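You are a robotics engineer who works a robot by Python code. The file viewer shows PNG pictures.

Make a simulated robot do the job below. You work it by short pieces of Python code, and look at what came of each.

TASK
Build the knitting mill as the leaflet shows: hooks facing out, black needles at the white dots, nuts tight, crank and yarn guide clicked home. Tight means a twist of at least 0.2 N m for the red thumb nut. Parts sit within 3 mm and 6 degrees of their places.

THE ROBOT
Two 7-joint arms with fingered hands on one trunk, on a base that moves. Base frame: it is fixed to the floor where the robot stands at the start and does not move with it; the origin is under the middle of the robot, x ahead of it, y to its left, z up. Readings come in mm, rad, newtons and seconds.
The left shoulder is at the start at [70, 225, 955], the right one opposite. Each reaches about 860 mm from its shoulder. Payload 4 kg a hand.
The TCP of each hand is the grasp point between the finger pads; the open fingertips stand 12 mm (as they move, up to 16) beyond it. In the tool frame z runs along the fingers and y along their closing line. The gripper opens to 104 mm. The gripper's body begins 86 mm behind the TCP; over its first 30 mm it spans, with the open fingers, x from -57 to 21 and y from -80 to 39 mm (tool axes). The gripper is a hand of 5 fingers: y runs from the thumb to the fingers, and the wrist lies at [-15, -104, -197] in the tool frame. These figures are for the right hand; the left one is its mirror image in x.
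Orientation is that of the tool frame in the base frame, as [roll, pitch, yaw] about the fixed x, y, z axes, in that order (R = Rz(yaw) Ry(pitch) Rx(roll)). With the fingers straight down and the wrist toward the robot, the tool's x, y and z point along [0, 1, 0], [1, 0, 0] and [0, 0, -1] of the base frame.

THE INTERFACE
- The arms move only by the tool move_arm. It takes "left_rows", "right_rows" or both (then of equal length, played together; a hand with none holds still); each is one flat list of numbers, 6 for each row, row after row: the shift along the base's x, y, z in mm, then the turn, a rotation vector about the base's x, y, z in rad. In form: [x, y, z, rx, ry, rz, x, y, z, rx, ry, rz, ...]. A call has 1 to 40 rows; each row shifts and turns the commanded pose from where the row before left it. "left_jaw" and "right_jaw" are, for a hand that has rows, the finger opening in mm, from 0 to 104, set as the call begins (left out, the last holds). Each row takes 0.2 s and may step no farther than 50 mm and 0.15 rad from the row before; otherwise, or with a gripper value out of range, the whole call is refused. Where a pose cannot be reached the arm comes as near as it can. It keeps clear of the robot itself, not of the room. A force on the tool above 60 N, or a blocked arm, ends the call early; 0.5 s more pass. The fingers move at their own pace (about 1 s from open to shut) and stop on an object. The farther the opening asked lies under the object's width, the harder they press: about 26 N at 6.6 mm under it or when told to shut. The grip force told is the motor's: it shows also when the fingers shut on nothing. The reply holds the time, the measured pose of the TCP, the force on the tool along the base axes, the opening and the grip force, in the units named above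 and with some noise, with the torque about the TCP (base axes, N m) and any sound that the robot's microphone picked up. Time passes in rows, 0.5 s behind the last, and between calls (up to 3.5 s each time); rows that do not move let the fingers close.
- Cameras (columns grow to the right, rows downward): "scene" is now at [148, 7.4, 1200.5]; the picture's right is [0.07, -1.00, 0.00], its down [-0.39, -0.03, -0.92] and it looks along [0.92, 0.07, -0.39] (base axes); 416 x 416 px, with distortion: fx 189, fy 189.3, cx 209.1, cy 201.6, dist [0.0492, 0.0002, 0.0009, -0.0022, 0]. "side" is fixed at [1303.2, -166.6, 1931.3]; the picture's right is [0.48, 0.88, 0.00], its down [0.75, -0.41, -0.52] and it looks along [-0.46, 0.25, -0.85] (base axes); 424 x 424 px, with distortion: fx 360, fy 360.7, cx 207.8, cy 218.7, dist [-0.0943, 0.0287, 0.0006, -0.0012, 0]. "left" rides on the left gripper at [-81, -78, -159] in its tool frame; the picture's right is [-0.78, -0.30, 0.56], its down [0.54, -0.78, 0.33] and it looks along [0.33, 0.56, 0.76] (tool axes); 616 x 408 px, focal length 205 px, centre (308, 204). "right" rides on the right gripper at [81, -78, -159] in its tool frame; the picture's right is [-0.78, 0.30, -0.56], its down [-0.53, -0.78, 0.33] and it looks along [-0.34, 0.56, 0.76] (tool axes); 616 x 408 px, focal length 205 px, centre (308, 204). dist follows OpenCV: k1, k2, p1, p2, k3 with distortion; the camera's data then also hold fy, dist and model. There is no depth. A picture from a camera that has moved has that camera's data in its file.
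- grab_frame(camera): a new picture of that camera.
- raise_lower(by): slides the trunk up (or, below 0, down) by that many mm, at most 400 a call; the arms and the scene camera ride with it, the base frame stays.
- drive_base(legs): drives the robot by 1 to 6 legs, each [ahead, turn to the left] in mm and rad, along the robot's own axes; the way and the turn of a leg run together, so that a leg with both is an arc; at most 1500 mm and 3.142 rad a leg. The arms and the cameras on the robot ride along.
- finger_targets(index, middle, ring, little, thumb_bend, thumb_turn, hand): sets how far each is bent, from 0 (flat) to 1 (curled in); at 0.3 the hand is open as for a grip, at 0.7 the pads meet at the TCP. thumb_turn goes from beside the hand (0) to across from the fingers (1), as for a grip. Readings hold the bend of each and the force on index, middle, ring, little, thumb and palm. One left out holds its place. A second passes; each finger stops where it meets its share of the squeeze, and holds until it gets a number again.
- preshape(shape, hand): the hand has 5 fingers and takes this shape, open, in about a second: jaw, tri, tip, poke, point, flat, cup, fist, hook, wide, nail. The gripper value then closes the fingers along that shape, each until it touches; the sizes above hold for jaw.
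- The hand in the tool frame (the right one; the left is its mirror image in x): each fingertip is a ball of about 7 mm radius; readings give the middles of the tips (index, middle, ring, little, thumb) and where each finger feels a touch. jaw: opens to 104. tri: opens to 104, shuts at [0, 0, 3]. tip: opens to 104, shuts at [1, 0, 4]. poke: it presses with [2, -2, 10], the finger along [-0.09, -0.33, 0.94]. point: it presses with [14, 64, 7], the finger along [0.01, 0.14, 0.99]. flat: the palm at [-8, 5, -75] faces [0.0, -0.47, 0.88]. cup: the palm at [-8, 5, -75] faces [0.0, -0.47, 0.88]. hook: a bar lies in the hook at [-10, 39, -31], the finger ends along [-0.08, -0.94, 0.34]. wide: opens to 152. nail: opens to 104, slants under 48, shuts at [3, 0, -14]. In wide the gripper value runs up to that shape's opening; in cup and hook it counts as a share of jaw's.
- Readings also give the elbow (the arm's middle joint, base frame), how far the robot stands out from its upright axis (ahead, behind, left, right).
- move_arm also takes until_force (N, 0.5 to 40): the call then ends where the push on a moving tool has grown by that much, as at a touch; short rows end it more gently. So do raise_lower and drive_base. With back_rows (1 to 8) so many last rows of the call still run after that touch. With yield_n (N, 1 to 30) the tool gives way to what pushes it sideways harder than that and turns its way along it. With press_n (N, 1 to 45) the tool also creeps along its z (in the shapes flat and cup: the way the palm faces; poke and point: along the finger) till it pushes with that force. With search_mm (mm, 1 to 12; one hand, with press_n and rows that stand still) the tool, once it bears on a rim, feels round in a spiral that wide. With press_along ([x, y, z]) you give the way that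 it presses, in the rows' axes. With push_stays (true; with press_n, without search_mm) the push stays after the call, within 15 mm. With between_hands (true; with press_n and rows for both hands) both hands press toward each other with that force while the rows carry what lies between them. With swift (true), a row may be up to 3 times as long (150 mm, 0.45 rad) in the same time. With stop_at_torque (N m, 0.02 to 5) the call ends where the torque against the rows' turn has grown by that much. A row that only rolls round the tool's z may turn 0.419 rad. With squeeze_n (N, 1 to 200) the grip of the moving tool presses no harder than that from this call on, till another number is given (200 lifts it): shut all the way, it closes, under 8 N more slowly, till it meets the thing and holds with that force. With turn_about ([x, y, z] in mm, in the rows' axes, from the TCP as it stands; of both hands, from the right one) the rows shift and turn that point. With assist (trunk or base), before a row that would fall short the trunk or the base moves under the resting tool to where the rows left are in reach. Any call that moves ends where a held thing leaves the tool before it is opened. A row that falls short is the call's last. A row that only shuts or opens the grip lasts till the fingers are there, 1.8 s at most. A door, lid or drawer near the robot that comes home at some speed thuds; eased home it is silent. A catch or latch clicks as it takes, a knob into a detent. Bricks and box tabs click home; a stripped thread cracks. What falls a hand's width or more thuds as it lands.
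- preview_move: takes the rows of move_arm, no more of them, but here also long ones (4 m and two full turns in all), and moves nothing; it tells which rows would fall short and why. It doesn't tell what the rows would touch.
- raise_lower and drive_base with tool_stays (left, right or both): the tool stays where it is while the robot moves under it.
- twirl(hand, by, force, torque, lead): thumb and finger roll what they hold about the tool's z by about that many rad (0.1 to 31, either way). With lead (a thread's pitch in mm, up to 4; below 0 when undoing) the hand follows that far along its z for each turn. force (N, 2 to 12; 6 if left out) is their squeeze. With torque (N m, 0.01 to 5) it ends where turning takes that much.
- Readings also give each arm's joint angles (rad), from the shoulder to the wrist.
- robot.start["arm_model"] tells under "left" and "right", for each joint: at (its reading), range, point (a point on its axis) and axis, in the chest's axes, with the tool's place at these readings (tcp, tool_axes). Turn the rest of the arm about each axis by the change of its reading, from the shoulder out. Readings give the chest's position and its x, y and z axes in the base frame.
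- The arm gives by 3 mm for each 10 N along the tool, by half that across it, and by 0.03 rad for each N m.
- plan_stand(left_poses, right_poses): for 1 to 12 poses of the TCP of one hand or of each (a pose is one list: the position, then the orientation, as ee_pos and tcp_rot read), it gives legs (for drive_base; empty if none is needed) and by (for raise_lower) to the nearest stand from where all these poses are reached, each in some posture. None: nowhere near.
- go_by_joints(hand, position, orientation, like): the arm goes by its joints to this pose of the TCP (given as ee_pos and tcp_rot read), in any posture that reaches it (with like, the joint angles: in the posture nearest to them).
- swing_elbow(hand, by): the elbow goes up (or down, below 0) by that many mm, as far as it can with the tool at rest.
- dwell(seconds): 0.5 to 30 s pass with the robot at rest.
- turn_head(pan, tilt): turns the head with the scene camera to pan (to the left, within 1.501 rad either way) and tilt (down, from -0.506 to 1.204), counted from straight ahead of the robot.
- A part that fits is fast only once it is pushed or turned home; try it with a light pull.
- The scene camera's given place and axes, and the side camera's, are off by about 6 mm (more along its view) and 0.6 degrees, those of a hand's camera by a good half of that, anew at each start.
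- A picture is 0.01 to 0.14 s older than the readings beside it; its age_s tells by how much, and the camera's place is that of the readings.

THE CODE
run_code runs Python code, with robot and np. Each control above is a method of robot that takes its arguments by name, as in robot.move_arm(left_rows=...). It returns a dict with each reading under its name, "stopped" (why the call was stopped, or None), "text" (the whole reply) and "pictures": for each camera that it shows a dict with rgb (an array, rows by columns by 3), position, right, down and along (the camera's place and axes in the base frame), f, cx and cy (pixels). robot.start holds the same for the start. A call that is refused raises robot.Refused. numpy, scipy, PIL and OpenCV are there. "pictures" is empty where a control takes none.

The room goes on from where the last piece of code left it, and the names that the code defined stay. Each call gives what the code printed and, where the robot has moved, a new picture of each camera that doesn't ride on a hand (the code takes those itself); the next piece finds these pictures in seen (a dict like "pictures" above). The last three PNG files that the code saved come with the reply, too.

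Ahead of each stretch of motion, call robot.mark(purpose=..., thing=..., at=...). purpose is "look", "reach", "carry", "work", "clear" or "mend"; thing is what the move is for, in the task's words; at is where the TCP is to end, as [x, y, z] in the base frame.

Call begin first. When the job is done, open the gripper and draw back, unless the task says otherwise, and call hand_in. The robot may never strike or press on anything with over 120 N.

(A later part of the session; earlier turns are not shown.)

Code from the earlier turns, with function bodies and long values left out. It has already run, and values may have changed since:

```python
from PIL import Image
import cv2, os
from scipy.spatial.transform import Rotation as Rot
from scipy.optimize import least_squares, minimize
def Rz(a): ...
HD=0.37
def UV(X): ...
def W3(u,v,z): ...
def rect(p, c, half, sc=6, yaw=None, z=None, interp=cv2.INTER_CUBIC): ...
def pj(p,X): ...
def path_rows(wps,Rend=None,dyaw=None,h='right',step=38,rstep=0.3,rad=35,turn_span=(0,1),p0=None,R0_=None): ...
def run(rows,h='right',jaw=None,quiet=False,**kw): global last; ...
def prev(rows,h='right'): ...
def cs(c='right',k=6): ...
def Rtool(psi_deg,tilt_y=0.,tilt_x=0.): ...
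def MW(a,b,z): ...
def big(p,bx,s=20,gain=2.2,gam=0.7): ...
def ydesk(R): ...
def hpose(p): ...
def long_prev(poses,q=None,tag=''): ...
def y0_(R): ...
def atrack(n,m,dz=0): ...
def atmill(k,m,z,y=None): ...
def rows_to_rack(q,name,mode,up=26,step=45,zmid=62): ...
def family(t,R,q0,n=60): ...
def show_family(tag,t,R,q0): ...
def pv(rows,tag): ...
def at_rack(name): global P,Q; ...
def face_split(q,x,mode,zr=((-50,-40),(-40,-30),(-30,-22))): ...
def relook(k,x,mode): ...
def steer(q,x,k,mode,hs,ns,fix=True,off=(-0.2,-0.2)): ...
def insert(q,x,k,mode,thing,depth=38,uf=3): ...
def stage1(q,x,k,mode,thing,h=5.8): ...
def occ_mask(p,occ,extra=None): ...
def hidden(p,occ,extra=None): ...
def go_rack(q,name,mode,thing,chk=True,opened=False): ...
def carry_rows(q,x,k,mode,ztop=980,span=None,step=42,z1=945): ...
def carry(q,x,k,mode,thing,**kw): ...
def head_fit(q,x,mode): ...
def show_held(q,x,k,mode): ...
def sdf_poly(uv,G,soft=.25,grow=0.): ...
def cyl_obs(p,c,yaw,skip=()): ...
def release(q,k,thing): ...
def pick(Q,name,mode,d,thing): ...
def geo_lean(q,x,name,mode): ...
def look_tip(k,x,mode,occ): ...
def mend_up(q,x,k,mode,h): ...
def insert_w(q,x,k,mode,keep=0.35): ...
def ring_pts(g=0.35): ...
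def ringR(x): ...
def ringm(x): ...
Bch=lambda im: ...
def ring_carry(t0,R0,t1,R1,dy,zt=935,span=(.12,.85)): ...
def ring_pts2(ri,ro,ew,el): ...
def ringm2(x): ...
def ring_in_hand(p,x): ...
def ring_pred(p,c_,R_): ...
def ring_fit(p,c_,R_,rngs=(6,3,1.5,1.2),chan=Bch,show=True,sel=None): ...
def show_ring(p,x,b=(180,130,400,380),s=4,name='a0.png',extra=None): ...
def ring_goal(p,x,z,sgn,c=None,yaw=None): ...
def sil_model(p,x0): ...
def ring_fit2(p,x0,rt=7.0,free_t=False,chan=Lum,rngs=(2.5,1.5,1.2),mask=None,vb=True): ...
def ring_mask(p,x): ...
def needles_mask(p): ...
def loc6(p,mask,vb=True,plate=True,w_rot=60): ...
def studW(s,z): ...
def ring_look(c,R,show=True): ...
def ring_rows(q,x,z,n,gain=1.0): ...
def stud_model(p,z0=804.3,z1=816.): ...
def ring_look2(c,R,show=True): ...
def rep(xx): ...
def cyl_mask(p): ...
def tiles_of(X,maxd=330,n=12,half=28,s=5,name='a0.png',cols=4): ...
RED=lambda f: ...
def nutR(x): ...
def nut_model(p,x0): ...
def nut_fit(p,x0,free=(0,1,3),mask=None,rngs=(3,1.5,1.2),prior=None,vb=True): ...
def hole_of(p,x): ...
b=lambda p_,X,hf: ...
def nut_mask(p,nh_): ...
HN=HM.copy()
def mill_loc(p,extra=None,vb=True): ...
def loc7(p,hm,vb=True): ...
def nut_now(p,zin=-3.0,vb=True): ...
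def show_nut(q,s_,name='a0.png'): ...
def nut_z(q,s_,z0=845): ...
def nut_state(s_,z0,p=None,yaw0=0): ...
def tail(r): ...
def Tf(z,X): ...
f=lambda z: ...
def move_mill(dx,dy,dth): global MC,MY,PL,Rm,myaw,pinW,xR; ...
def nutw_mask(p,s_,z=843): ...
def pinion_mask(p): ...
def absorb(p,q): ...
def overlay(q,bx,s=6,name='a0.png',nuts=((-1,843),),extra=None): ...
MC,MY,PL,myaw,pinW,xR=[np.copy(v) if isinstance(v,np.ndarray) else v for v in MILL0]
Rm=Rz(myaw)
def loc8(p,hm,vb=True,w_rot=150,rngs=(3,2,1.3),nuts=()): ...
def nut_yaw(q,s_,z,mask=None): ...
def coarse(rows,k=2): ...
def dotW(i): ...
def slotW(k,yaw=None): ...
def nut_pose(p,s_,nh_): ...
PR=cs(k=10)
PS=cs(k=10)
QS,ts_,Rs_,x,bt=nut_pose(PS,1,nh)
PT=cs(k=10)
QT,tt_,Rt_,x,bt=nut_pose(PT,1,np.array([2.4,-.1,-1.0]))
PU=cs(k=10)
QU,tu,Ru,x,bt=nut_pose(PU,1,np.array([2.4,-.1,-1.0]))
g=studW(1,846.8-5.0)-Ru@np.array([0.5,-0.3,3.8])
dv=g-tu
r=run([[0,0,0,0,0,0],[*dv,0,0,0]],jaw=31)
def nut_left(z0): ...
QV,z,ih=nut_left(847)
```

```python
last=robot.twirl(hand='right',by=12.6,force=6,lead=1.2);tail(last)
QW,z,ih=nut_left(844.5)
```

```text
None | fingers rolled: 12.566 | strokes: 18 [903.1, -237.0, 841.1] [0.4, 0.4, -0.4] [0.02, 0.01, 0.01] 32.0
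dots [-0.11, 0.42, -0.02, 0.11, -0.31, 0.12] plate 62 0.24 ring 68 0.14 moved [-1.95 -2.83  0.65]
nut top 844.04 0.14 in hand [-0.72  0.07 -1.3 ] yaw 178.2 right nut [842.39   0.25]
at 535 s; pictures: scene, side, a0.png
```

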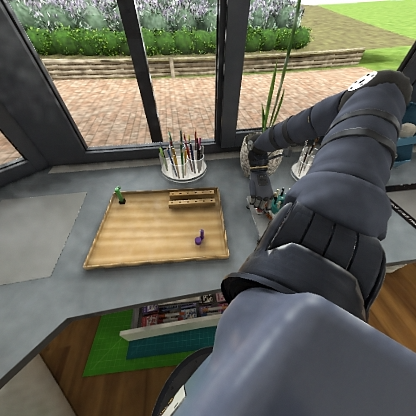

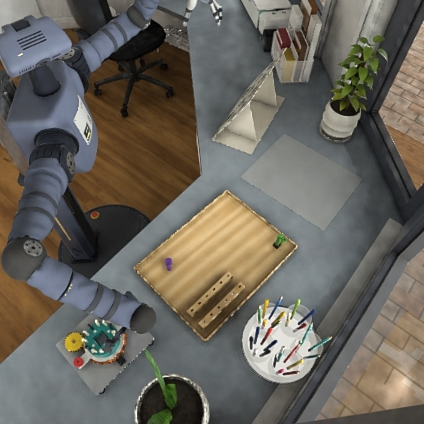

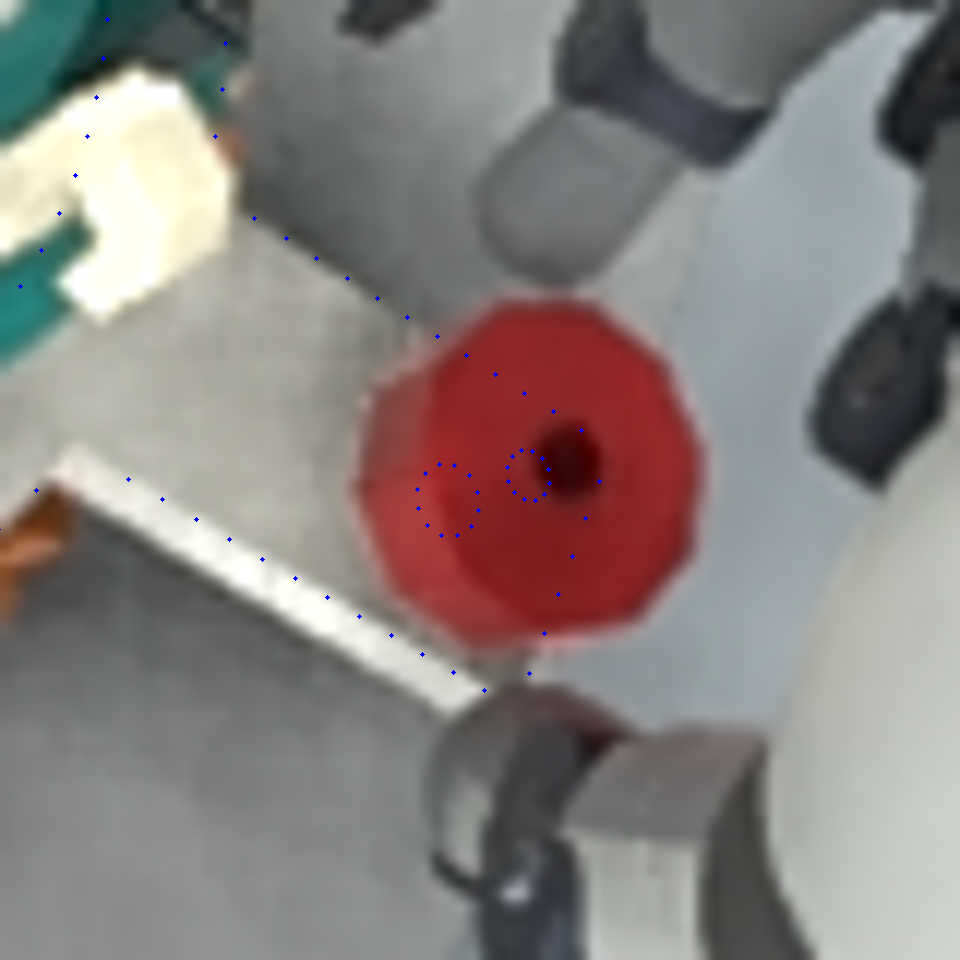

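```python
last=robot.twirl(hand='right',by=6.3,force=6,lead=1.5);tail(last)
QX,z,ih=nut_left(842.7)
Image.fromarray(np.hstack([np.clip(rect(q_,studW(1,z_),20,10,yaw=myaw)*1.3,0,255).astype(np.uint8) for q_,z_ in ((QV,847),(QW,844),(QX,z))])).save('a1.png')
```

```text
None | fingers rolled: 6.266 | strokes: 10 [902.9, -236.9, 840.9] [-0.8, 1.0, -1.0] [-0.03, 0.01, 0.0] 29.3
dots [-0.26, 0.47, -0.05, 0.1, -0.35, 0.31] plate 62 0.25 ring 65 0.2 moved [-2.06 -2.48  0.73]
nut top 842.94 0.1 in hand [-0.52  0.04 -1.68] yaw 178.3 right nut [842.31   0.24]
at 558 s; pictures: scene, side, a0.png, a1.png
```

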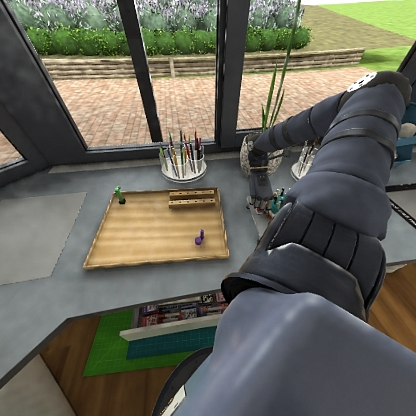

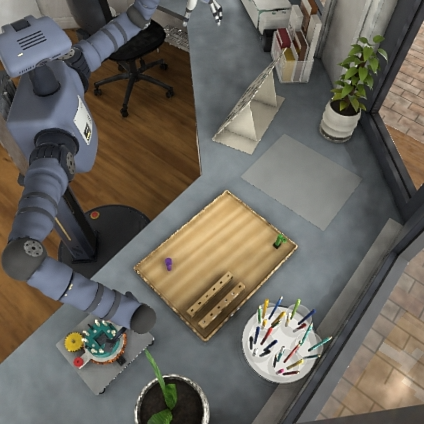

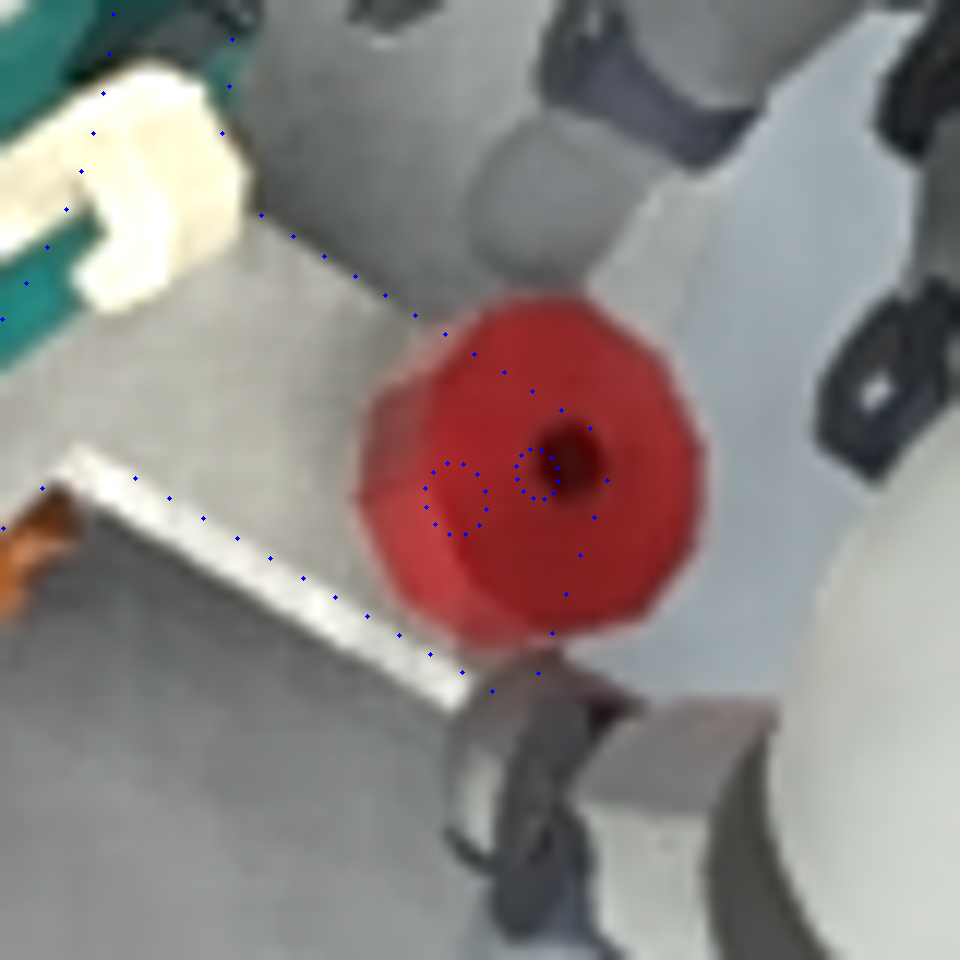

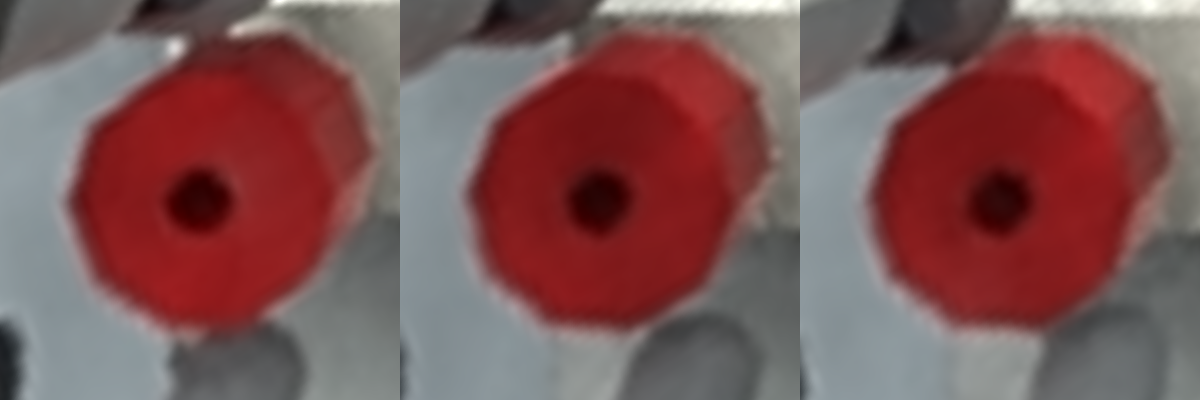

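```python
tx,Rx_=hpose(QX)
robot.mark(purpose='work',thing='red thumb nut',at=[float(v) for v in tx])
r=run([[0,0,0,0,0,0]]*2,jaw=10,squeeze_n=30)
print(r['right_fingertips'],r.get('right_touch'),r.get('right_mean force'))
if not r['stopped'] and r['right_finger_gap']>15:
    ab=studW(1,tx[2])-tx
    rows=[[0,0,0,0,0,-0.035]]*17
    if prev(rows):
        r=run(rows,stop_at_torque=0.29,turn_about=[float(ab[0]),float(ab[1]),0.])
        print(r['right_fingertips'],r.get('right_touch'));tail(r)
QY,z,ih=nut_left(842.7)
Image.fromarray(np.hstack([np.clip(rect(q_,studW(1,z_),20,10,yaw=myaw)*1.3,0,255).astype(np.uint8) for q_,z_ in ((QX,842.9),(QY,z))])).save('a1.png')
```

```text
t=559.2 stopped=None
 right: pos [ 905.3 -237.7  839.2] rot [-3.141, -0.001, -1.229] F [1.9 0.3 0.4] T [ 0.02 -0.07  0.02] gap 21.9 grip 25.6 ff [21.4, 0.0, 0.0, 0.0, 23.1, 0.0] q [ 0.07  1.83 -0.82  1.52 -0.89  1.45  0.39] elbow [ 825.5 -358.8 1233. ]
  > left_mean force: [0.06, 0.08, 0.04]
  > right_mean force: [0.66, 0.34, 0.12]
  > right joints allow a turn about the tool's z of: [5.236, -2.793]
[[0.9, 16.3, 2.5], [-9.1, -4.7, -55.1], [-24.8, -7.5, -62.5], [-36.1, -8.2, -67.6], [-4.8, -17.6, 1.8]] [[0.7, 12.3, 2.8], None, None, None, [-4.3, -12.1, 2.1]] [0.66, 0.34, 0.12]
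17 rows: every row is in reach
t=562.9 stopped=None
 right: pos [ 903.9 -237.   839.3] rot [-3.137, 0.002, -1.817] F [3.2 1.5 0. ] T [0.03 0.   0.12] gap 22.4 grip 26.3 ff [20.7, 0.0, 0.1, 0.0, 23.5, 0.0] q [ 0.12  1.9  -1.04  1.48 -0.49  1.26  0.59] elbow [ 814.3 -367.1 1253. ]
  > right joints allow a turn about the tool's z of: [4.538, -3.316]
[[2.2, 17.0, 2.7], [-8.9, -3.3, -58.2], [-24.7, -4.4, -65.2], [-37.2, -4.8, -70.4], [-0.9, -17.5, 2.4]] [[1.5, 12.9, 2.9], None, None, None, [-0.8, -11.9, 1.4]]
None | head pan, tilt: [-0.948, 0.801] [903.9, -237.0, 839.3] [3.2, 1.5, 0.0] [0.03, 0.0, 0.12] 22.4
dots [0.34, 0.1, 0.13, -0.04, -0.01, -0.11, -0.25, -0.01] plate 55 0.13 ring 46 0.14 moved [-0.36 -2.11 -0.72]
nut top 842.24 0.16 in hand [-0.25  0.66 -2.4 ] yaw 144.7 right nut [842.5   0. ]
at 563 s; pictures: scene, side, a0.png, a1.png
```

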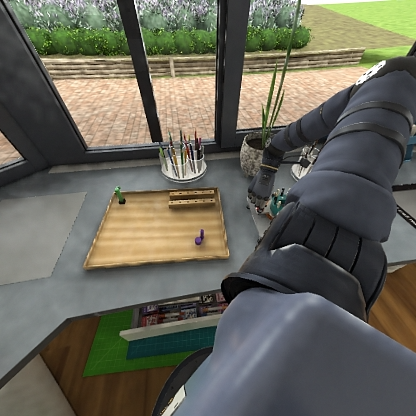

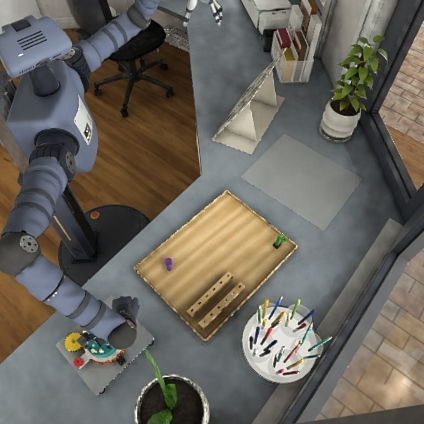

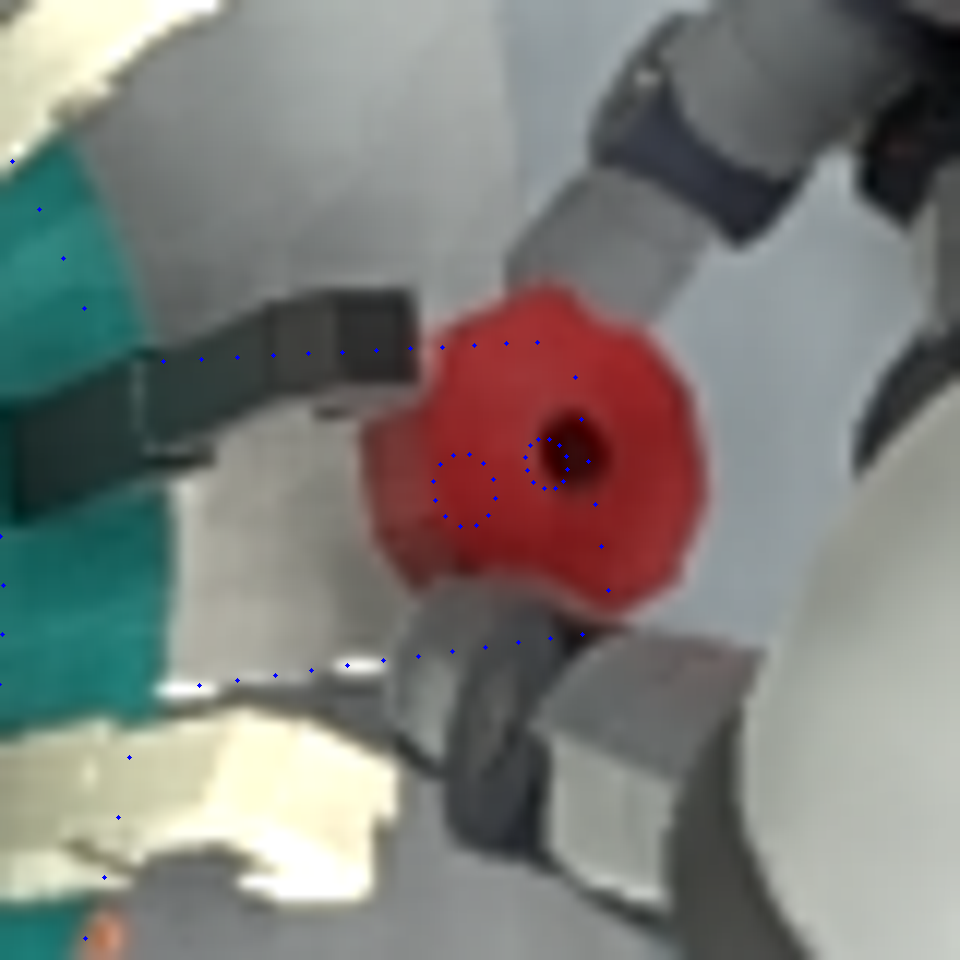

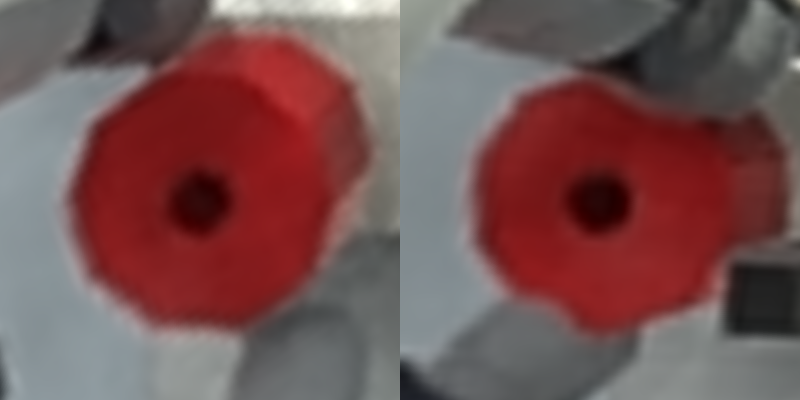

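```python
ty,Ry=hpose(QY);ny,xn=nut_yaw(QY,1,842.4,mask=cv2.dilate(HN|needles_mask(QY),np.ones((3,3),np.uint8)))
R1=Rtool(194);g=studW(1,837.3)-R1@np.array([0.4,-0.3,3.8])
rows=[[0,0,0,0,0,0]]+path_rows([g],R1,p0=ty,R0_=Ry);print(np.round(rows,2))
if prev(rows+[[0,0,0,0,0,-.1]]*7):
    robot.mark(purpose='work',thing='red thumb nut',at=[float(v) for v in g])
    r=run(rows,jaw=36)
    QZ,z,ih=nut_left(842.5);ny,xn=nut_yaw(QZ,1,842.4)
    Image.fromarray(np.hstack([np.clip(rect(q_,studW(1,z_),20,10,yaw=myaw)*1.3,0,255).astype(np.uint8) for q_,z_ in ((QY,842.3),(QZ,z))])).save('a1.png')
```

```text
Traceback (most recent call last):
  File "code247", line 5, in nut_yaw
    x=nut_fit(q,[*studW(s_,z),HD+np.radians(y0),12.7,10.5,0,0],free=(0,1,3),mask=mask,rngs=(1.5,1.2,1.0),vb=False)
  File "code227", line 17, in nut_fit
    for rg in rngs: x=efit([p],nut_model(p,x),x,rngs=(rg,),chan=RED,sign=-1,free=list(free),sel=sel,prior=prior,vb=vb and rg==rngs[-1])
                      ~~~~^^^^^^^^^^^^^^^^^^^^^^^^^^^^^^^^^^^^^^^^^^^^^^^^^^^^^^^^^^^^^^^^^^^^^^^^^^^^^^^^^^^^^^^^^^^^^^^^^^^^^^^^^^^^^
  File "code36", line 40, in efit
    o=least_squares(f,x[free],loss='cauchy',f_scale=max(0.2,rg*0.12),x_scale='jac');x[free]=o.x
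  File "code36", line 39, in f
    return np.concatenate(res)
           ~~~~~~~~~~~~~~^^^^^
ValueError: need at least one array to concatenate
at 563 s; pictures: none, as the robot has not moved
```

```python
R1=Rtool(194);g=studW(1,837.3)-R1@np.array([0.4,-0.3,3.8])
rows=[[0,0,0,0,0,0]]+path_rows([g],R1,p0=ty,R0_=Ry);print(np.round(rows,2))
if prev(rows+[[0,0,0,0,0,-.1]]*7):
    robot.mark(purpose='work',thing='red thumb nut',at=[float(v) for v in g])
    r=run(rows,jaw=36)
    QZ,z,ih=nut_left(842.5)
    Image.fromarray(np.hstack([np.clip(rect(q_,studW(1,z_),20,10,yaw=myaw)*1.3,0,255).astype(np.uint8) for q_,z_ in ((QY,842.3),(QZ,z))])).save('a1.png')
    ny,xn=nut_yaw(QZ,1,842.4)
```

```text
[[ 0.    0.    0.    0.    0.    0.  ]
 [-0.07  0.04  0.09 -0.    0.    0.06]
 [-0.13  0.09  0.18 -0.    0.    0.12]
 [-0.13  0.09  0.18 -0.    0.    0.12]
 [-0.13  0.09  0.18 -0.    0.    0.12]
 [-0.13  0.09  0.18 -0.    0.    0.12]
 [-0.13  0.09  0.18 -0.    0.    0.12]
 [-0.13  0.09  0.18 -0.    0.    0.12]
 [-0.07  0.04  0.09 -0.    0.    0.06]]
16 rows: every row is in reach
t=565.8 stopped=None
 right: pos [ 903.7 -236.6  842.4] rot [3.138, -0.008, -0.967] F [ 0.5 -0.5  0.2] T [-0.04  0.03  0.03] gap 34.6 grip 0.1 ff [0.0, 0.1, 0.1, 0.0, 0.0, 0.0] q [ 0.04  1.81 -0.74  1.58 -1.05  1.51  0.29] elbow [ 823.7 -355.1 1228.3]
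  > right joints allow a turn about the tool's z of: [5.411, -2.443]
dots [-2.1, -2.09, 0.21, 0.43, -0.24, 0.33] plate 67 0.6 ring 71 0.16 moved [ 0.16 -4.17  1.35]
nut top 844.53 0.11 in hand [ 0.06  0.17 -0.95] yaw -166.8 right nut [841.69   0.24]
nut yaw [(np.float64(0.15), np.float64(8.4)), (np.float64(0.1), np.float64(14.6)), (np.float64(0.1), np.float64(15.2))] [ -0.47   0.32 842.4 ]
at 566 s; pictures: scene, side, a0.png, a1.png
```

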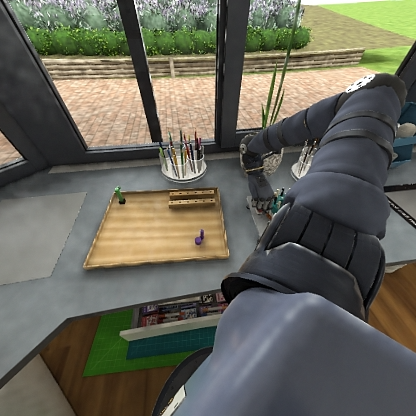

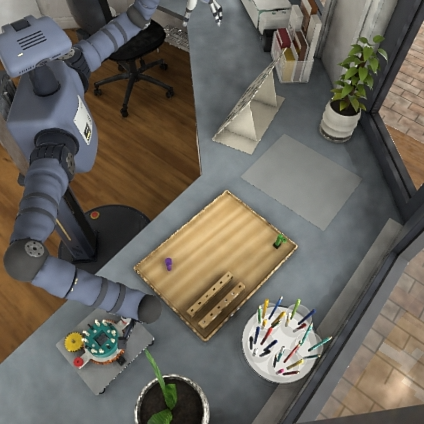

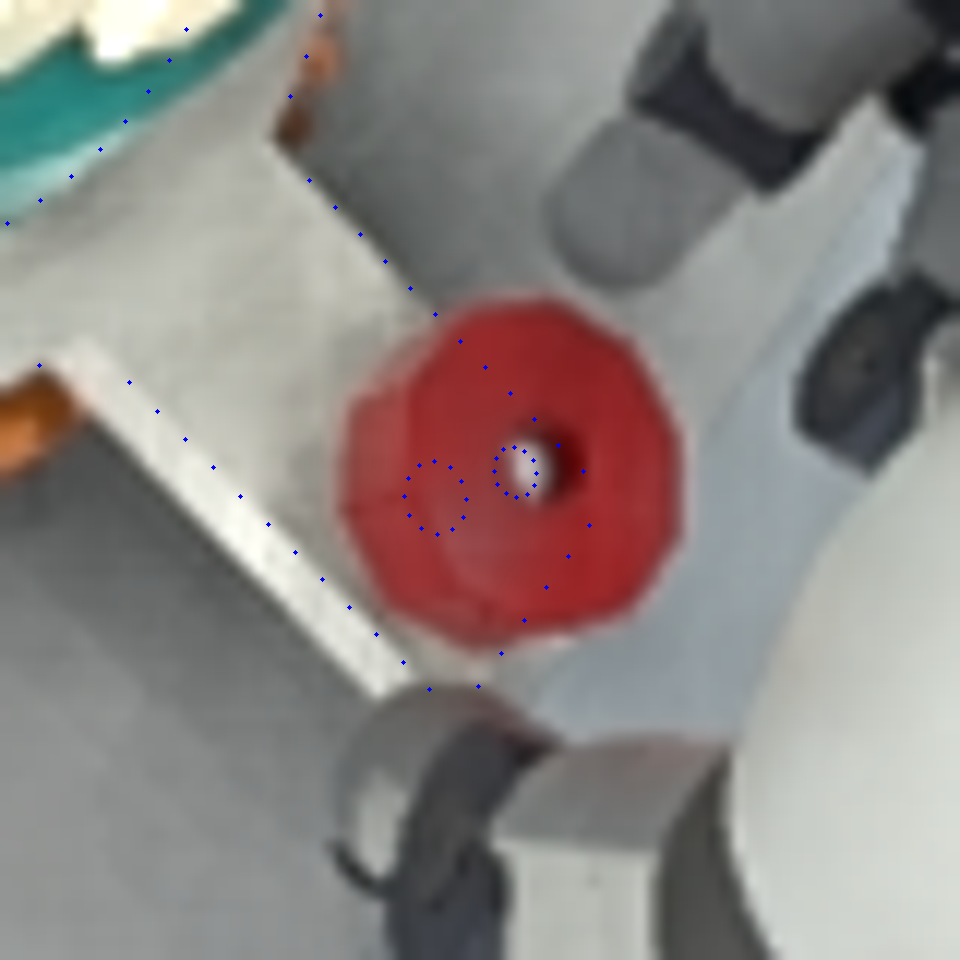

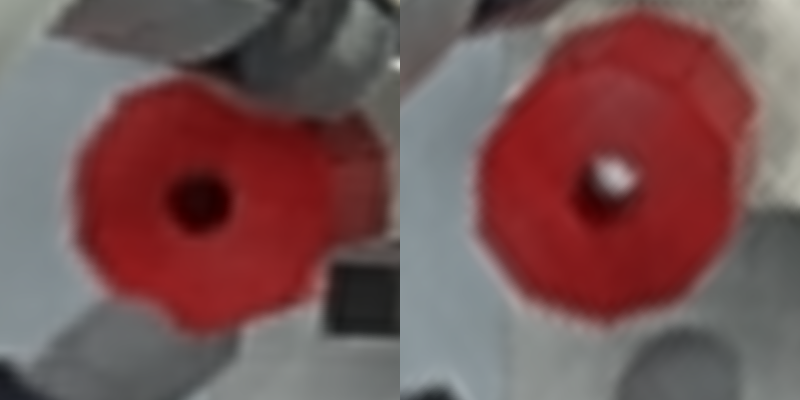

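```python
tz,Rz_=hpose(QZ)
r=run([[0,0,-1.7,0,0,0],[0,0,0,0,0,0]])
r=run([[0,0,0,0,0,0]]*2,jaw=10,squeeze_n=30)
print(r['right_fingertips'],r.get('right_touch'),r.get('right_mean force'))
if not r['stopped'] and r['right_finger_gap']>15:
    rows=[[0,0,0,0,0,-0.035]]*23
    r=run(rows,stop_at_torque=0.29)
    print(r['right_fingertips'],r.get('right_touch'));tail(r)
QA2,z,ih=nut_left(842.5)
Image.fromarray(np.hstack([np.clip(rect(q_,studW(1,z_),20,10,yaw=myaw)*1.3,0,255).astype(np.uint8) for q_,z_ in ((QZ,843),(QA2,z))])).save('a1.png')
```

```text
t=566.4 stopped=None
 right: pos [ 903.3 -236.4  838.9] rot [3.138, -0.008, -0.969] F [-0.3  0.9  0.5] T [0.   0.01 0.  ] gap 34.6 grip 0.0 ff [0.0, 0.1, 0.1, 0.0, 0.1, 0.0] q [ 0.03  1.81 -0.74  1.58 -1.06  1.51  0.29] elbow [ 828.3 -355.7 1227.7]
  > right joints allow a turn about the tool's z of: [5.411, -2.443]
t=567.7 stopped=None
 right: pos [ 903.5 -236.1  838.5] rot [3.138, -0.008, -0.969] F [0.4 1.3 0.1] T [ 0.01 -0.02 -0.01] gap 18.8 grip 26.0 ff [22.6, 0.0, 0.0, 0.0, 23.4, 0.0] q [ 0.03  1.81 -0.74  1.58 -1.06  1.51  0.29] elbow [ 828.  -354.8 1228.6]
  > left_mean force: [0.16, -0.27, 0.09]
  > right_mean force: [0.23, 0.69, 0.18]
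  > right joints allow a turn about the tool's z of: [5.411, -2.443]
[[-0.2, 16.3, 3.1], [-7.6, -2.5, -55.0], [-25.3, -6.9, -61.9], [-35.5, -8.0, -68.1], [-0.4, -17.3, 2.3]] [[-0.2, 12.2, 3.9], None, None, None, [0.5, -11.4, 2.2]] [0.23, 0.69, 0.18]
t=573.7 stopped=stopped in row 16 (right hand): the torque grew by the amount asked; the commanded pose is now the measured one
 right: pos [ 903.1 -236.3  838.6] rot [-3.138, -0.011, -1.464] F [ 3.5  0.7 -0.4] T [-0.01 -0.03  0.34] gap 17.4 grip 26.4 ff [23.9, 0.1, 0.0, 0.1, 26.4, 0.1] q [ 0.07  1.85 -0.88  1.49 -0.73  1.39  0.49] elbow [ 823.4 -359.2 1239.8]
  > right joints allow a turn about the tool's z of: [4.887, -2.967]
  > stopped in row 16 (right hand): the torque grew by the amount asked; the commanded pose is now the measured one
[[-0.2, 16.2, 3.0], [-8.0, -1.9, -58.5], [-25.3, -4.6, -64.6], [-36.8, -5.5, -69.8], [-1.2, -17.9, 2.2]] [[0.5, 12.1, 3.4], None, None, None, [-0.1, -13.2, 3.7]]
stopped in row 16 (right hand): the torque grew by the amount asked; the commanded pose is now the measured one | stopped in row 16 (right hand): the torque grew by the amount asked; the commanded pose is now the measured one [903.1, -236.3, 838.6] [3.5, 0.7, -0.4] [-0.01, -0.03, 0.34] 17.4
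dots [0.08, 0.7, -0.11, 0.37, -0.01, 0.08, -0.25, 0.17] plate 63 0.18 ring 67 0.11 moved [-2.   -2.19  0.7 ]
nut top 842.35 0.17 in hand [ 0.17 -0.79 -2.2 ] yaw 164.8 right nut [842.6    0.16]
at 574 s; pictures: scene, side, a0.png, a1.png
```

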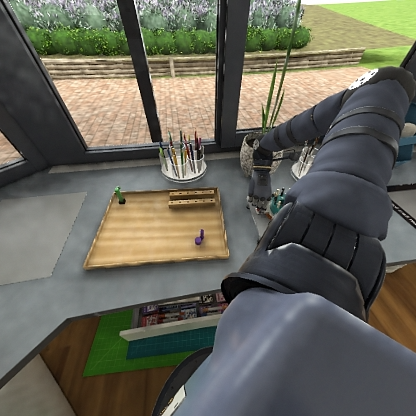

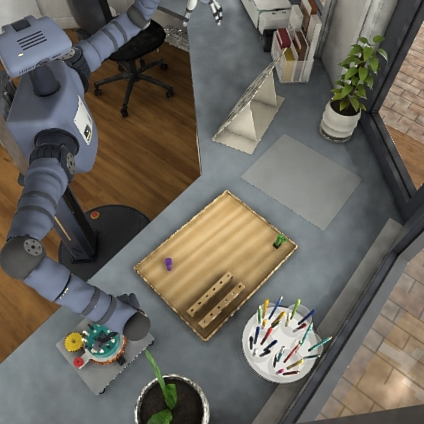

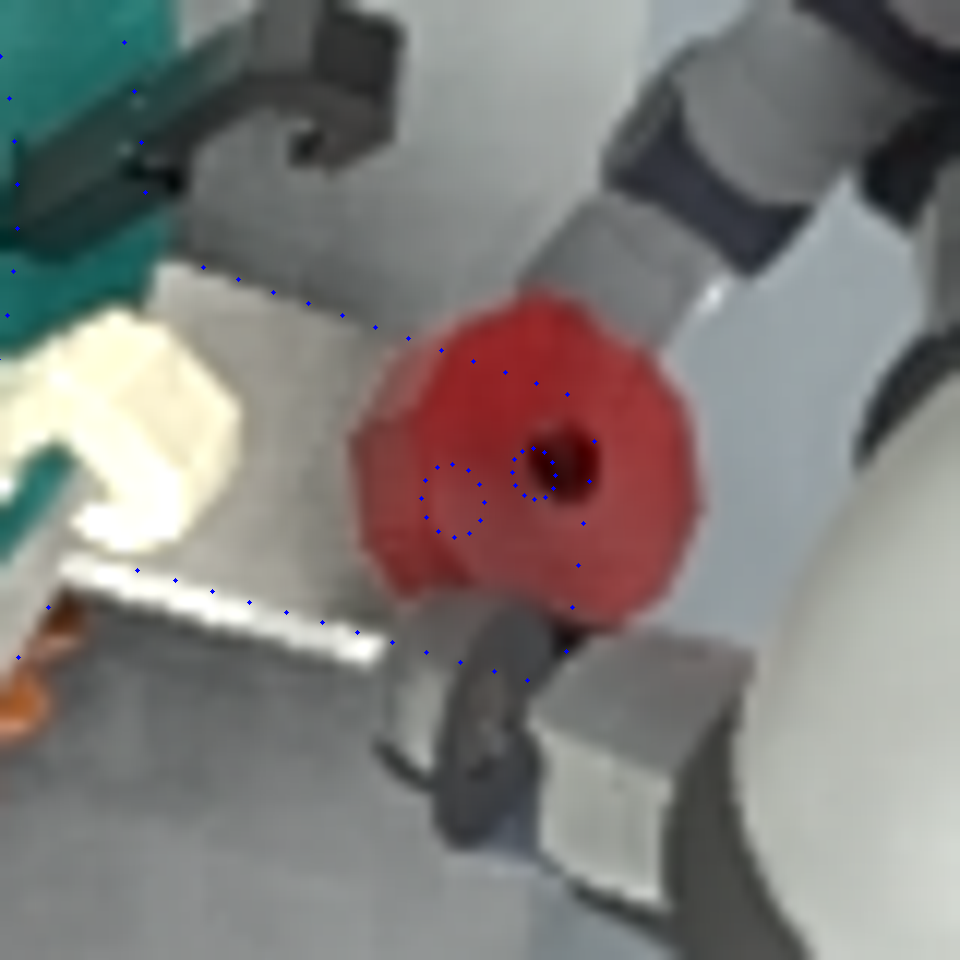

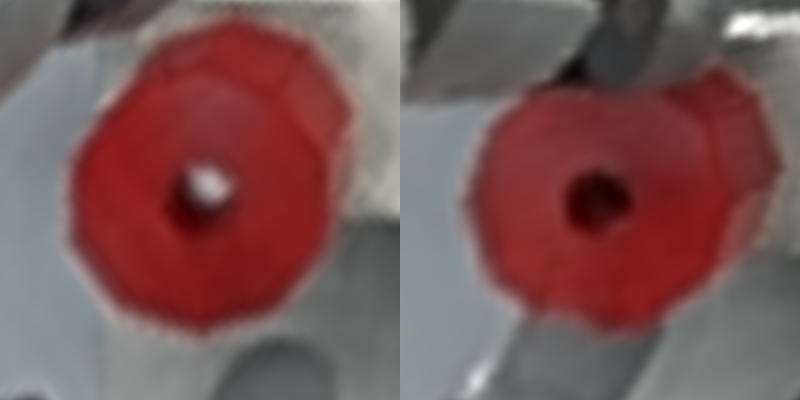

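```python
T=[];BX={}
for n in ['R25','PA','PN','PP']:
    p_=globals()[n];bx=b(p_,W3(958,0,805),45);BX[n]=bx;im=big(p_,bx,7,gain=1.3,gam=.85).copy()
    for k in range(0,91,10):
        cv2.putText(im,str(bx[0]+k),(k*7,10),cv2.FONT_HERSHEY_SIMPLEX,.35,(255,0,0),1);cv2.putText(im,str(bx[1]+k),(0,k*7+8),cv2.FONT_HERSHEY_SIMPLEX,.35,(255,0,0),1)
    T.append(im)
Image.fromarray(np.vstack([np.hstack(T[:2]),np.hstack(T[2:])])).save('a0.png');print(BX)
```

```text
{'R25': (241, 133, 331, 223), 'PA': (233, 61, 323, 151), 'PN': (292, 115, 382, 205), 'PP': (308, 107, 398, 197)}
at 574 s; pictures: a0.png
```

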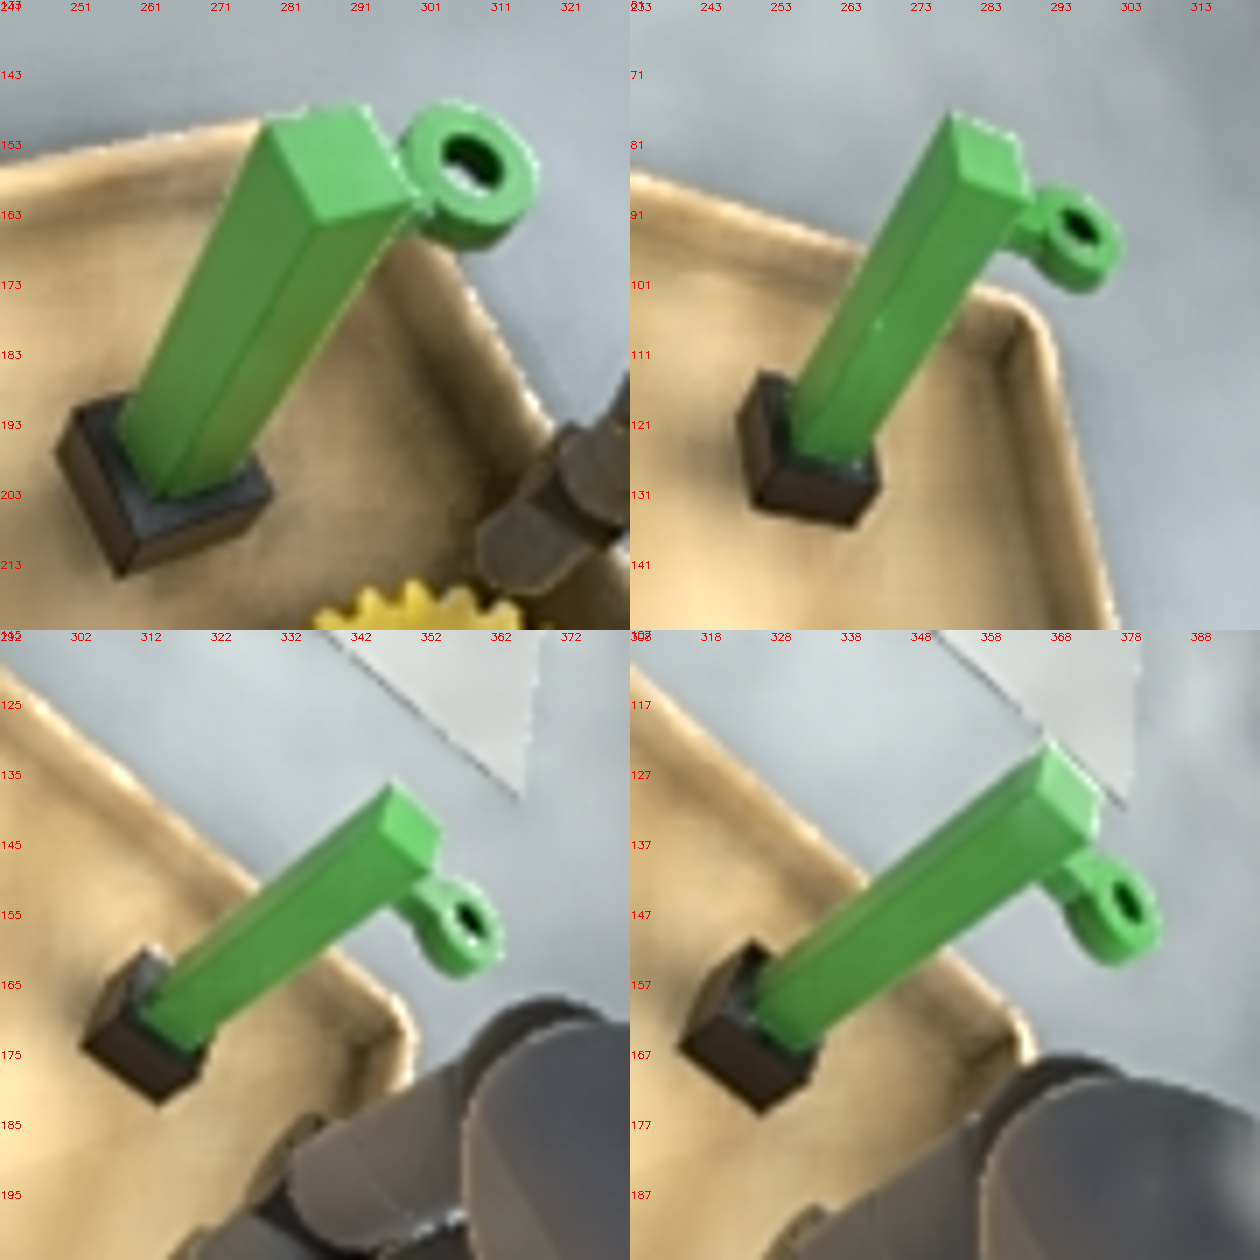

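```python
OBS={'R25':((0,0),[('t',-1,-1,320,222),('t',-1,1,267,122),('t',1,1,360,104),('t',1,-1,415,200),('e',0,0,472,162),('h',-1,-1,135,540),('h',-1,1,75,413),('h',1,-1,273,487),('b',-1,-1,120,578),('b',-1,1,56,455),('p',-1,-1,165,497)]),
'PA':((630,0),[('t',-1,1,951,111),('t',-1,-1,955,176),('t',1,-1,1028,198),('t',1,1,1017,134),('e',0,0,1080,227),('h',-1,1,762,372),('h',-1,-1,777,465),('h',1,-1,882,482),('b',-1,-1,752,513),('b',1,-1,856,530),('b',-1,1,737,415)]),
'PN':((0,630),[('t',-1,1,392,783),('t',-1,-1,378,832),('t',1,-1,428,878),('t',1,1,441,827),('e',0,0,470,917),('b',-1,-1,82,1046),('b',1,-1,159,1107)]),
'PP':((630,630),[('t',-1,1,1051,742),('t',-1,-1,1035,785),('t',1,-1,1090,843),('t',1,1,1103,798),('e',0,0,1127,902),('b',-1,-1,679,1047),('b',1,-1,760,1114)])}
def gpt(z,k,i,j):
    cx,cy,yw,w,zt,H,zh,le,ze,tx_,ty_=z[:11]
    L={'t':[i*w,j*w,zt],'e':[le,0,ze],'h':[i*H,j*H,zh],'b':[i*H,j*H,756.4],'p':[i*w,j*w,zh]}[k];L=np.array(L,float)
    if k in 'te': L[:2]+=np.array([tx_,ty_])*(L[2]-765)
    return np.array([cx,cy,0])+Rz(yw)@L
def f(z):
    r_=[z[11:]*.3,z[9:11]*30]
    for c_,(n,(o,ob)) in enumerate(OBS.items()):
        for k,i,j,u,v in ob: r_.append(pj(globals()[n],gpt(z,k,i,j)+z[11+3*c_:14+3*c_])[0]-((np.array([u,v])-o+.5)/7-.5+BX[n][:2]))
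    return np.concatenate(r_)
s=least_squares(f,[*W3(953,0,0)[:2],HD-.07,6,835,10,770,22,828,0,0]+[0]*12,loss='soft_l1',f_scale=.5);zg=s.x
print(UV([*zg[:2],0]),np.degrees(zg[2]-HD),zg[3:9].round(2),zg[9:11].round(3),zg[11:].reshape(4,3).round(1),np.abs(s.fun[14:]).max().round(2),np.abs(s.fun[14:]).mean().round(2))
```

```text
[950.52   3.82   0.  ] -4.051081991785953 [  5.81 833.92  10.05 769.7   19.87 828.16] [ 0. -0.] [[-0.1  0.1 -0.3]
 [-0.2 -1.   0.2]
 [ 0.5  0.1 -1. ]
 [-0.1  0.7  1. ]] 1.22 0.28
at 574 s; pictures: none, as the robot has not moved
```

```python
t0_,R0_=hpose(QA2);GT=np.array([*zg[:2],834.]);mY=np.degrees(myaw-HD);print(mY)
def guide_plan(ps,ts=(0.16,.92),via=(810,-400),Rp=None):
    Rp=Rtool(ps) if Rp is None else Rp;gG=GT+[0,0,-9]-Rp@np.array([0.6,-0.6,3.8]);hvG=gG+[0,0,24]
    r1=path_rows([[t0_[0],t0_[1],915],W3(*via,920),hvG+[0,0,25],hvG],Rp,p0=t0_,R0_=R0_,rad=30,turn_span=ts)
    return r1,gG,hvG,Rp
for ts in ((0.16,.92),(0.16,.6)):
    r1,gG,hvG,Rp=guide_plan(86,ts);prev(r1+[[0,0,-24,0,0,0]])
print(robot.plan_stand(right_poses=[[*map(float,gG),*map(float,Rot.from_matrix(Rp).as_euler('xyz'))]])['text'][:300])
```

```text
-3.0339010391190935
20 rows: right hand would fall short: row 18, 19, 20 (row 18: the arm is stretched; short by 6.0 mm and 0.0 rad; the last pose is in reach with the trunk moved by -100.0 mm; with assist the robot looks for a place from which the rows are in reach)
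right fingertips at the last pose, as now bent (base frame): [[880.0, 365.0, 825.0], [894.0, 349.0, 887.0], [911.0, 351.0, 893.0], [923.0, 354.0, 898.0], [891.0, 332.0, 825.0]]
22 rows: right hand would fall short: row 20, 21, 22 (row 20: the arm is stretched; short by 5.0 mm and 0.0 rad; the last pose is in reach with the trunk moved by -100.0 mm; with assist the robot looks for a place from which the rows are in reach)
right fingertips at the last pose, as now bent (base frame): [[881.0, 364.0, 825.0], [894.0, 349.0, 887.0], [911.0, 351.0, 893.0], [923.0, 354.0, 898.0], [891.0, 332.0, 825.0]]
legs: [[0.0, 0.464], [167.7, 0.0], [0.0, -0.202]]
by: 0.0
at 574 s; pictures: scene, side
```

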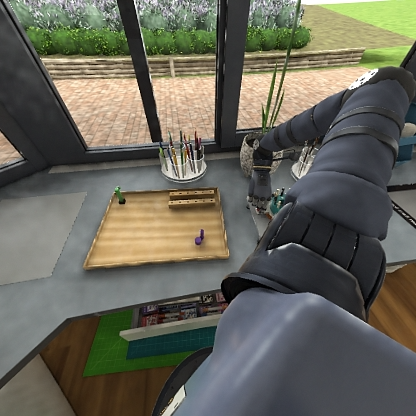

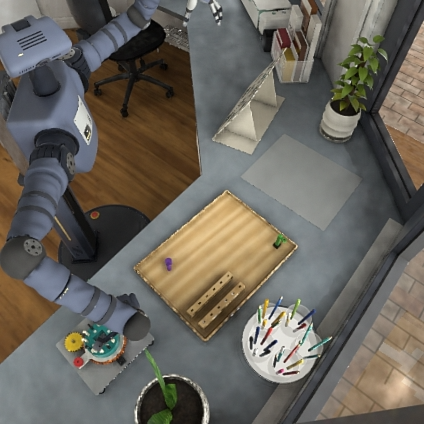

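```python
def guide_carry(gG,Rp,sgn=-1,ts=(0.12,.9),via=(830,-300),zt=935):
    dy=np.radians(mY+180-(-4.05));dy=dy-2*np.pi if sgn<0 else dy
    R1=Rz(dy)@Rp;off=Rz(dy)@(gG-GT);hv=MW(79.8,0.3,819+77.6+8)+off
    return path_rows([gG+[0,0,60],W3(*via,zt),[hv[0],hv[1],zt+10],hv],R1,p0=gG,R0_=Rp,rad=25,turn_span=ts,dyaw=dy),hv,R1
for tl in (-4,-6,-8,-11):
    r1,gG,hvG,Rp=guide_plan(86,Rp=Rtool(86,tl));pv(r1+[[0,0,-24,0,0,0]],f'{tl} pick')
    for sg in (-1,1):
        r2,hv,R1=guide_carry(gG,Rp,sg);pv(coarse(r1,2)+[[0,0,-24,0,0,0]]+coarse(r2,2)+[[0,0,-25,0,0,0]],f'   {sg}')
print(Rp[:,2]@Rz(HD))
```

```text
-4 pick 20 every row is in reach
   -1 26 right hand would fall short: row 16, 17, 18, 19, 20, 21, 22, 23, 24, 25, 26 (row 16: joint 5, 7 at its end (1 is at the shoulder);
   1 26 right hand would fall short: row 22, 23, 24, 25, 26 (row 22: joint 3, 6 at its end (1 is at the shoulder); short by 42.0 mm and 0.
-6 pick 20 every row is in reach
   -1 26 right hand would fall short: row 16, 17, 18, 19, 20, 21, 22, 23, 24, 25, 26 (row 16: joint 5, 7 at its end (1 is at the shoulder);
   1 26 right hand would fall short: row 22, 23, 24, 25, 26 (row 22: joint 3, 6 at its end (1 is at the shoulder); short by 42.0 mm and 0.
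-8 pick 20 every row is in reach
   -1 26 right hand would fall short: row 16, 17, 18, 19, 20, 21, 22, 23, 24, 25, 26 (row 16: joint 5, 7 at its end (1 is at the shoulder);
   1 26 right hand would fall short: row 22, 23, 24, 25, 26 (row 22: joint 3, 6 at its end (1 is at the shoulder); short by 44.0 mm and 0.
-11 pick 20 every row is in reach
   -1 26 right hand would fall short: row 16, 17, 18, 19, 20, 21, 22, 23, 24, 25, 26 (row 16: joint 5, 7 at its end (1 is at the shoulder);
   1 26 right hand would fall short: row 22, 23, 24, 25, 26 (row 22: joint 3, 6 at its end (1 is at the shoulder); short by 44.0 mm and 0.
[ 0.19 -0.01 -0.98]
at 574 s; pictures: scene, side
```

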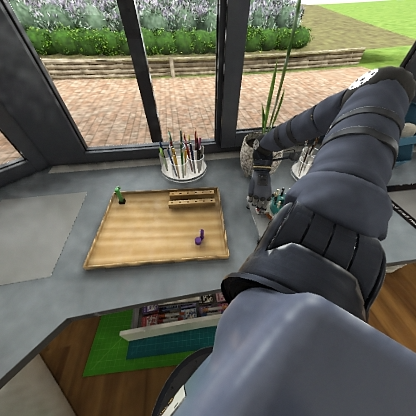

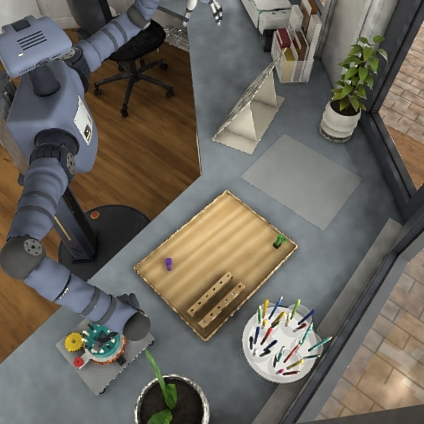

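```python
r1,gG,hvG,Rp=guide_plan(86,Rp=Rtool(86,-5))
for via in ((830,-300),(760,-350),(850,-420),(700,-450)):
  for ts in ((0.12,.9),(0.3,.92),(0.5,.95),(0.65,.97)):
    r2,hv,R1=guide_carry(gG,Rp,-1,ts,via);pv(coarse(r1,3)+[[0,0,-24,0,0,0]]+coarse(r2,2)+[[0,0,-25,0,0,0]],f'{via} {ts} {len(r2)}')
```

```text
(830, -300) (0.12, 0.9) 28 23 right hand would fall short: row 13, 14, 15, 16, 17, 18, 19, 20, 21, 22, 23 (row 13: joint 5, 7 at its end (1 is at the shoulder);
(830, -300) (0.3, 0.92) 31 25 right hand would fall short: row 15, 16, 17, 18, 19, 20, 21, 22, 23, 24, 25 (row 15: joint 5, 7 at its end (1 is at the shoulder);
(830, -300) (0.5, 0.95) 35 27 every row is in reach
(830, -300) (0.65, 0.97) 37 28 every row is in reach
(760, -350) (0.12, 0.9) 28 23 right hand would fall short: row 13, 14, 15, 16, 17, 18, 19, 20, 21, 22, 23 (row 13: joint 5, 7 at its end (1 is at the shoulder);
(760, -350) (0.3, 0.92) 32 25 right hand would fall short: row 15, 16, 17, 18, 19, 20, 21, 22, 23, 24, 25 (row 15: joint 5, 7 at its end (1 is at the shoulder);
(760, -350) (0.5, 0.95) 35 27 every row is in reach
(760, -350) (0.65, 0.97) 38 28 every row is in reach
(850, -420) (0.12, 0.9) 28 23 right hand would fall short: row 13, 14, 15, 16, 17, 18, 19, 20, 21, 22, 23 (row 13: joint 5, 7 at its end (1 is at the shoulder);
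(850, -420) (0.3, 0.92) 31 25 right hand would fall short: row 15, 16, 17, 18, 19, 20, 21, 22, 23, 24, 25 (row 15: joint 5, 7 at its end (1 is at the shoulder);
(850, -420) (0.5, 0.95) 35 27 every row is in reach
(850, -420) (0.65, 0.97) 37 28 every row is in reach
(700, -450) (0.12, 0.9) 29 24 right hand would fall short: row 13, 14, 15, 16, 17, 18, 19, 20, 21, 22, 23, 24 (row 13: joint 5, 7 at its end (1 is at the should
(700, -450) (0.3, 0.92) 32 25 right hand would fall short: row 16, 17, 18, 19, 20, 21, 22, 23, 24, 25 (row 16: joint 5, 7 at its end (1 is at the shoulder); sho
(700, -450) (0.5, 0.95) 36 27 right hand would fall short: row 18, 19, 20 (row 18: joint 4 at its end (1 is at the shoulder); short by 25.0 mm and 0.209 rad; an
(700, -450) (0.65, 0.97) 39 29 every row is in reach
at 574 s; pictures: scene, side
```

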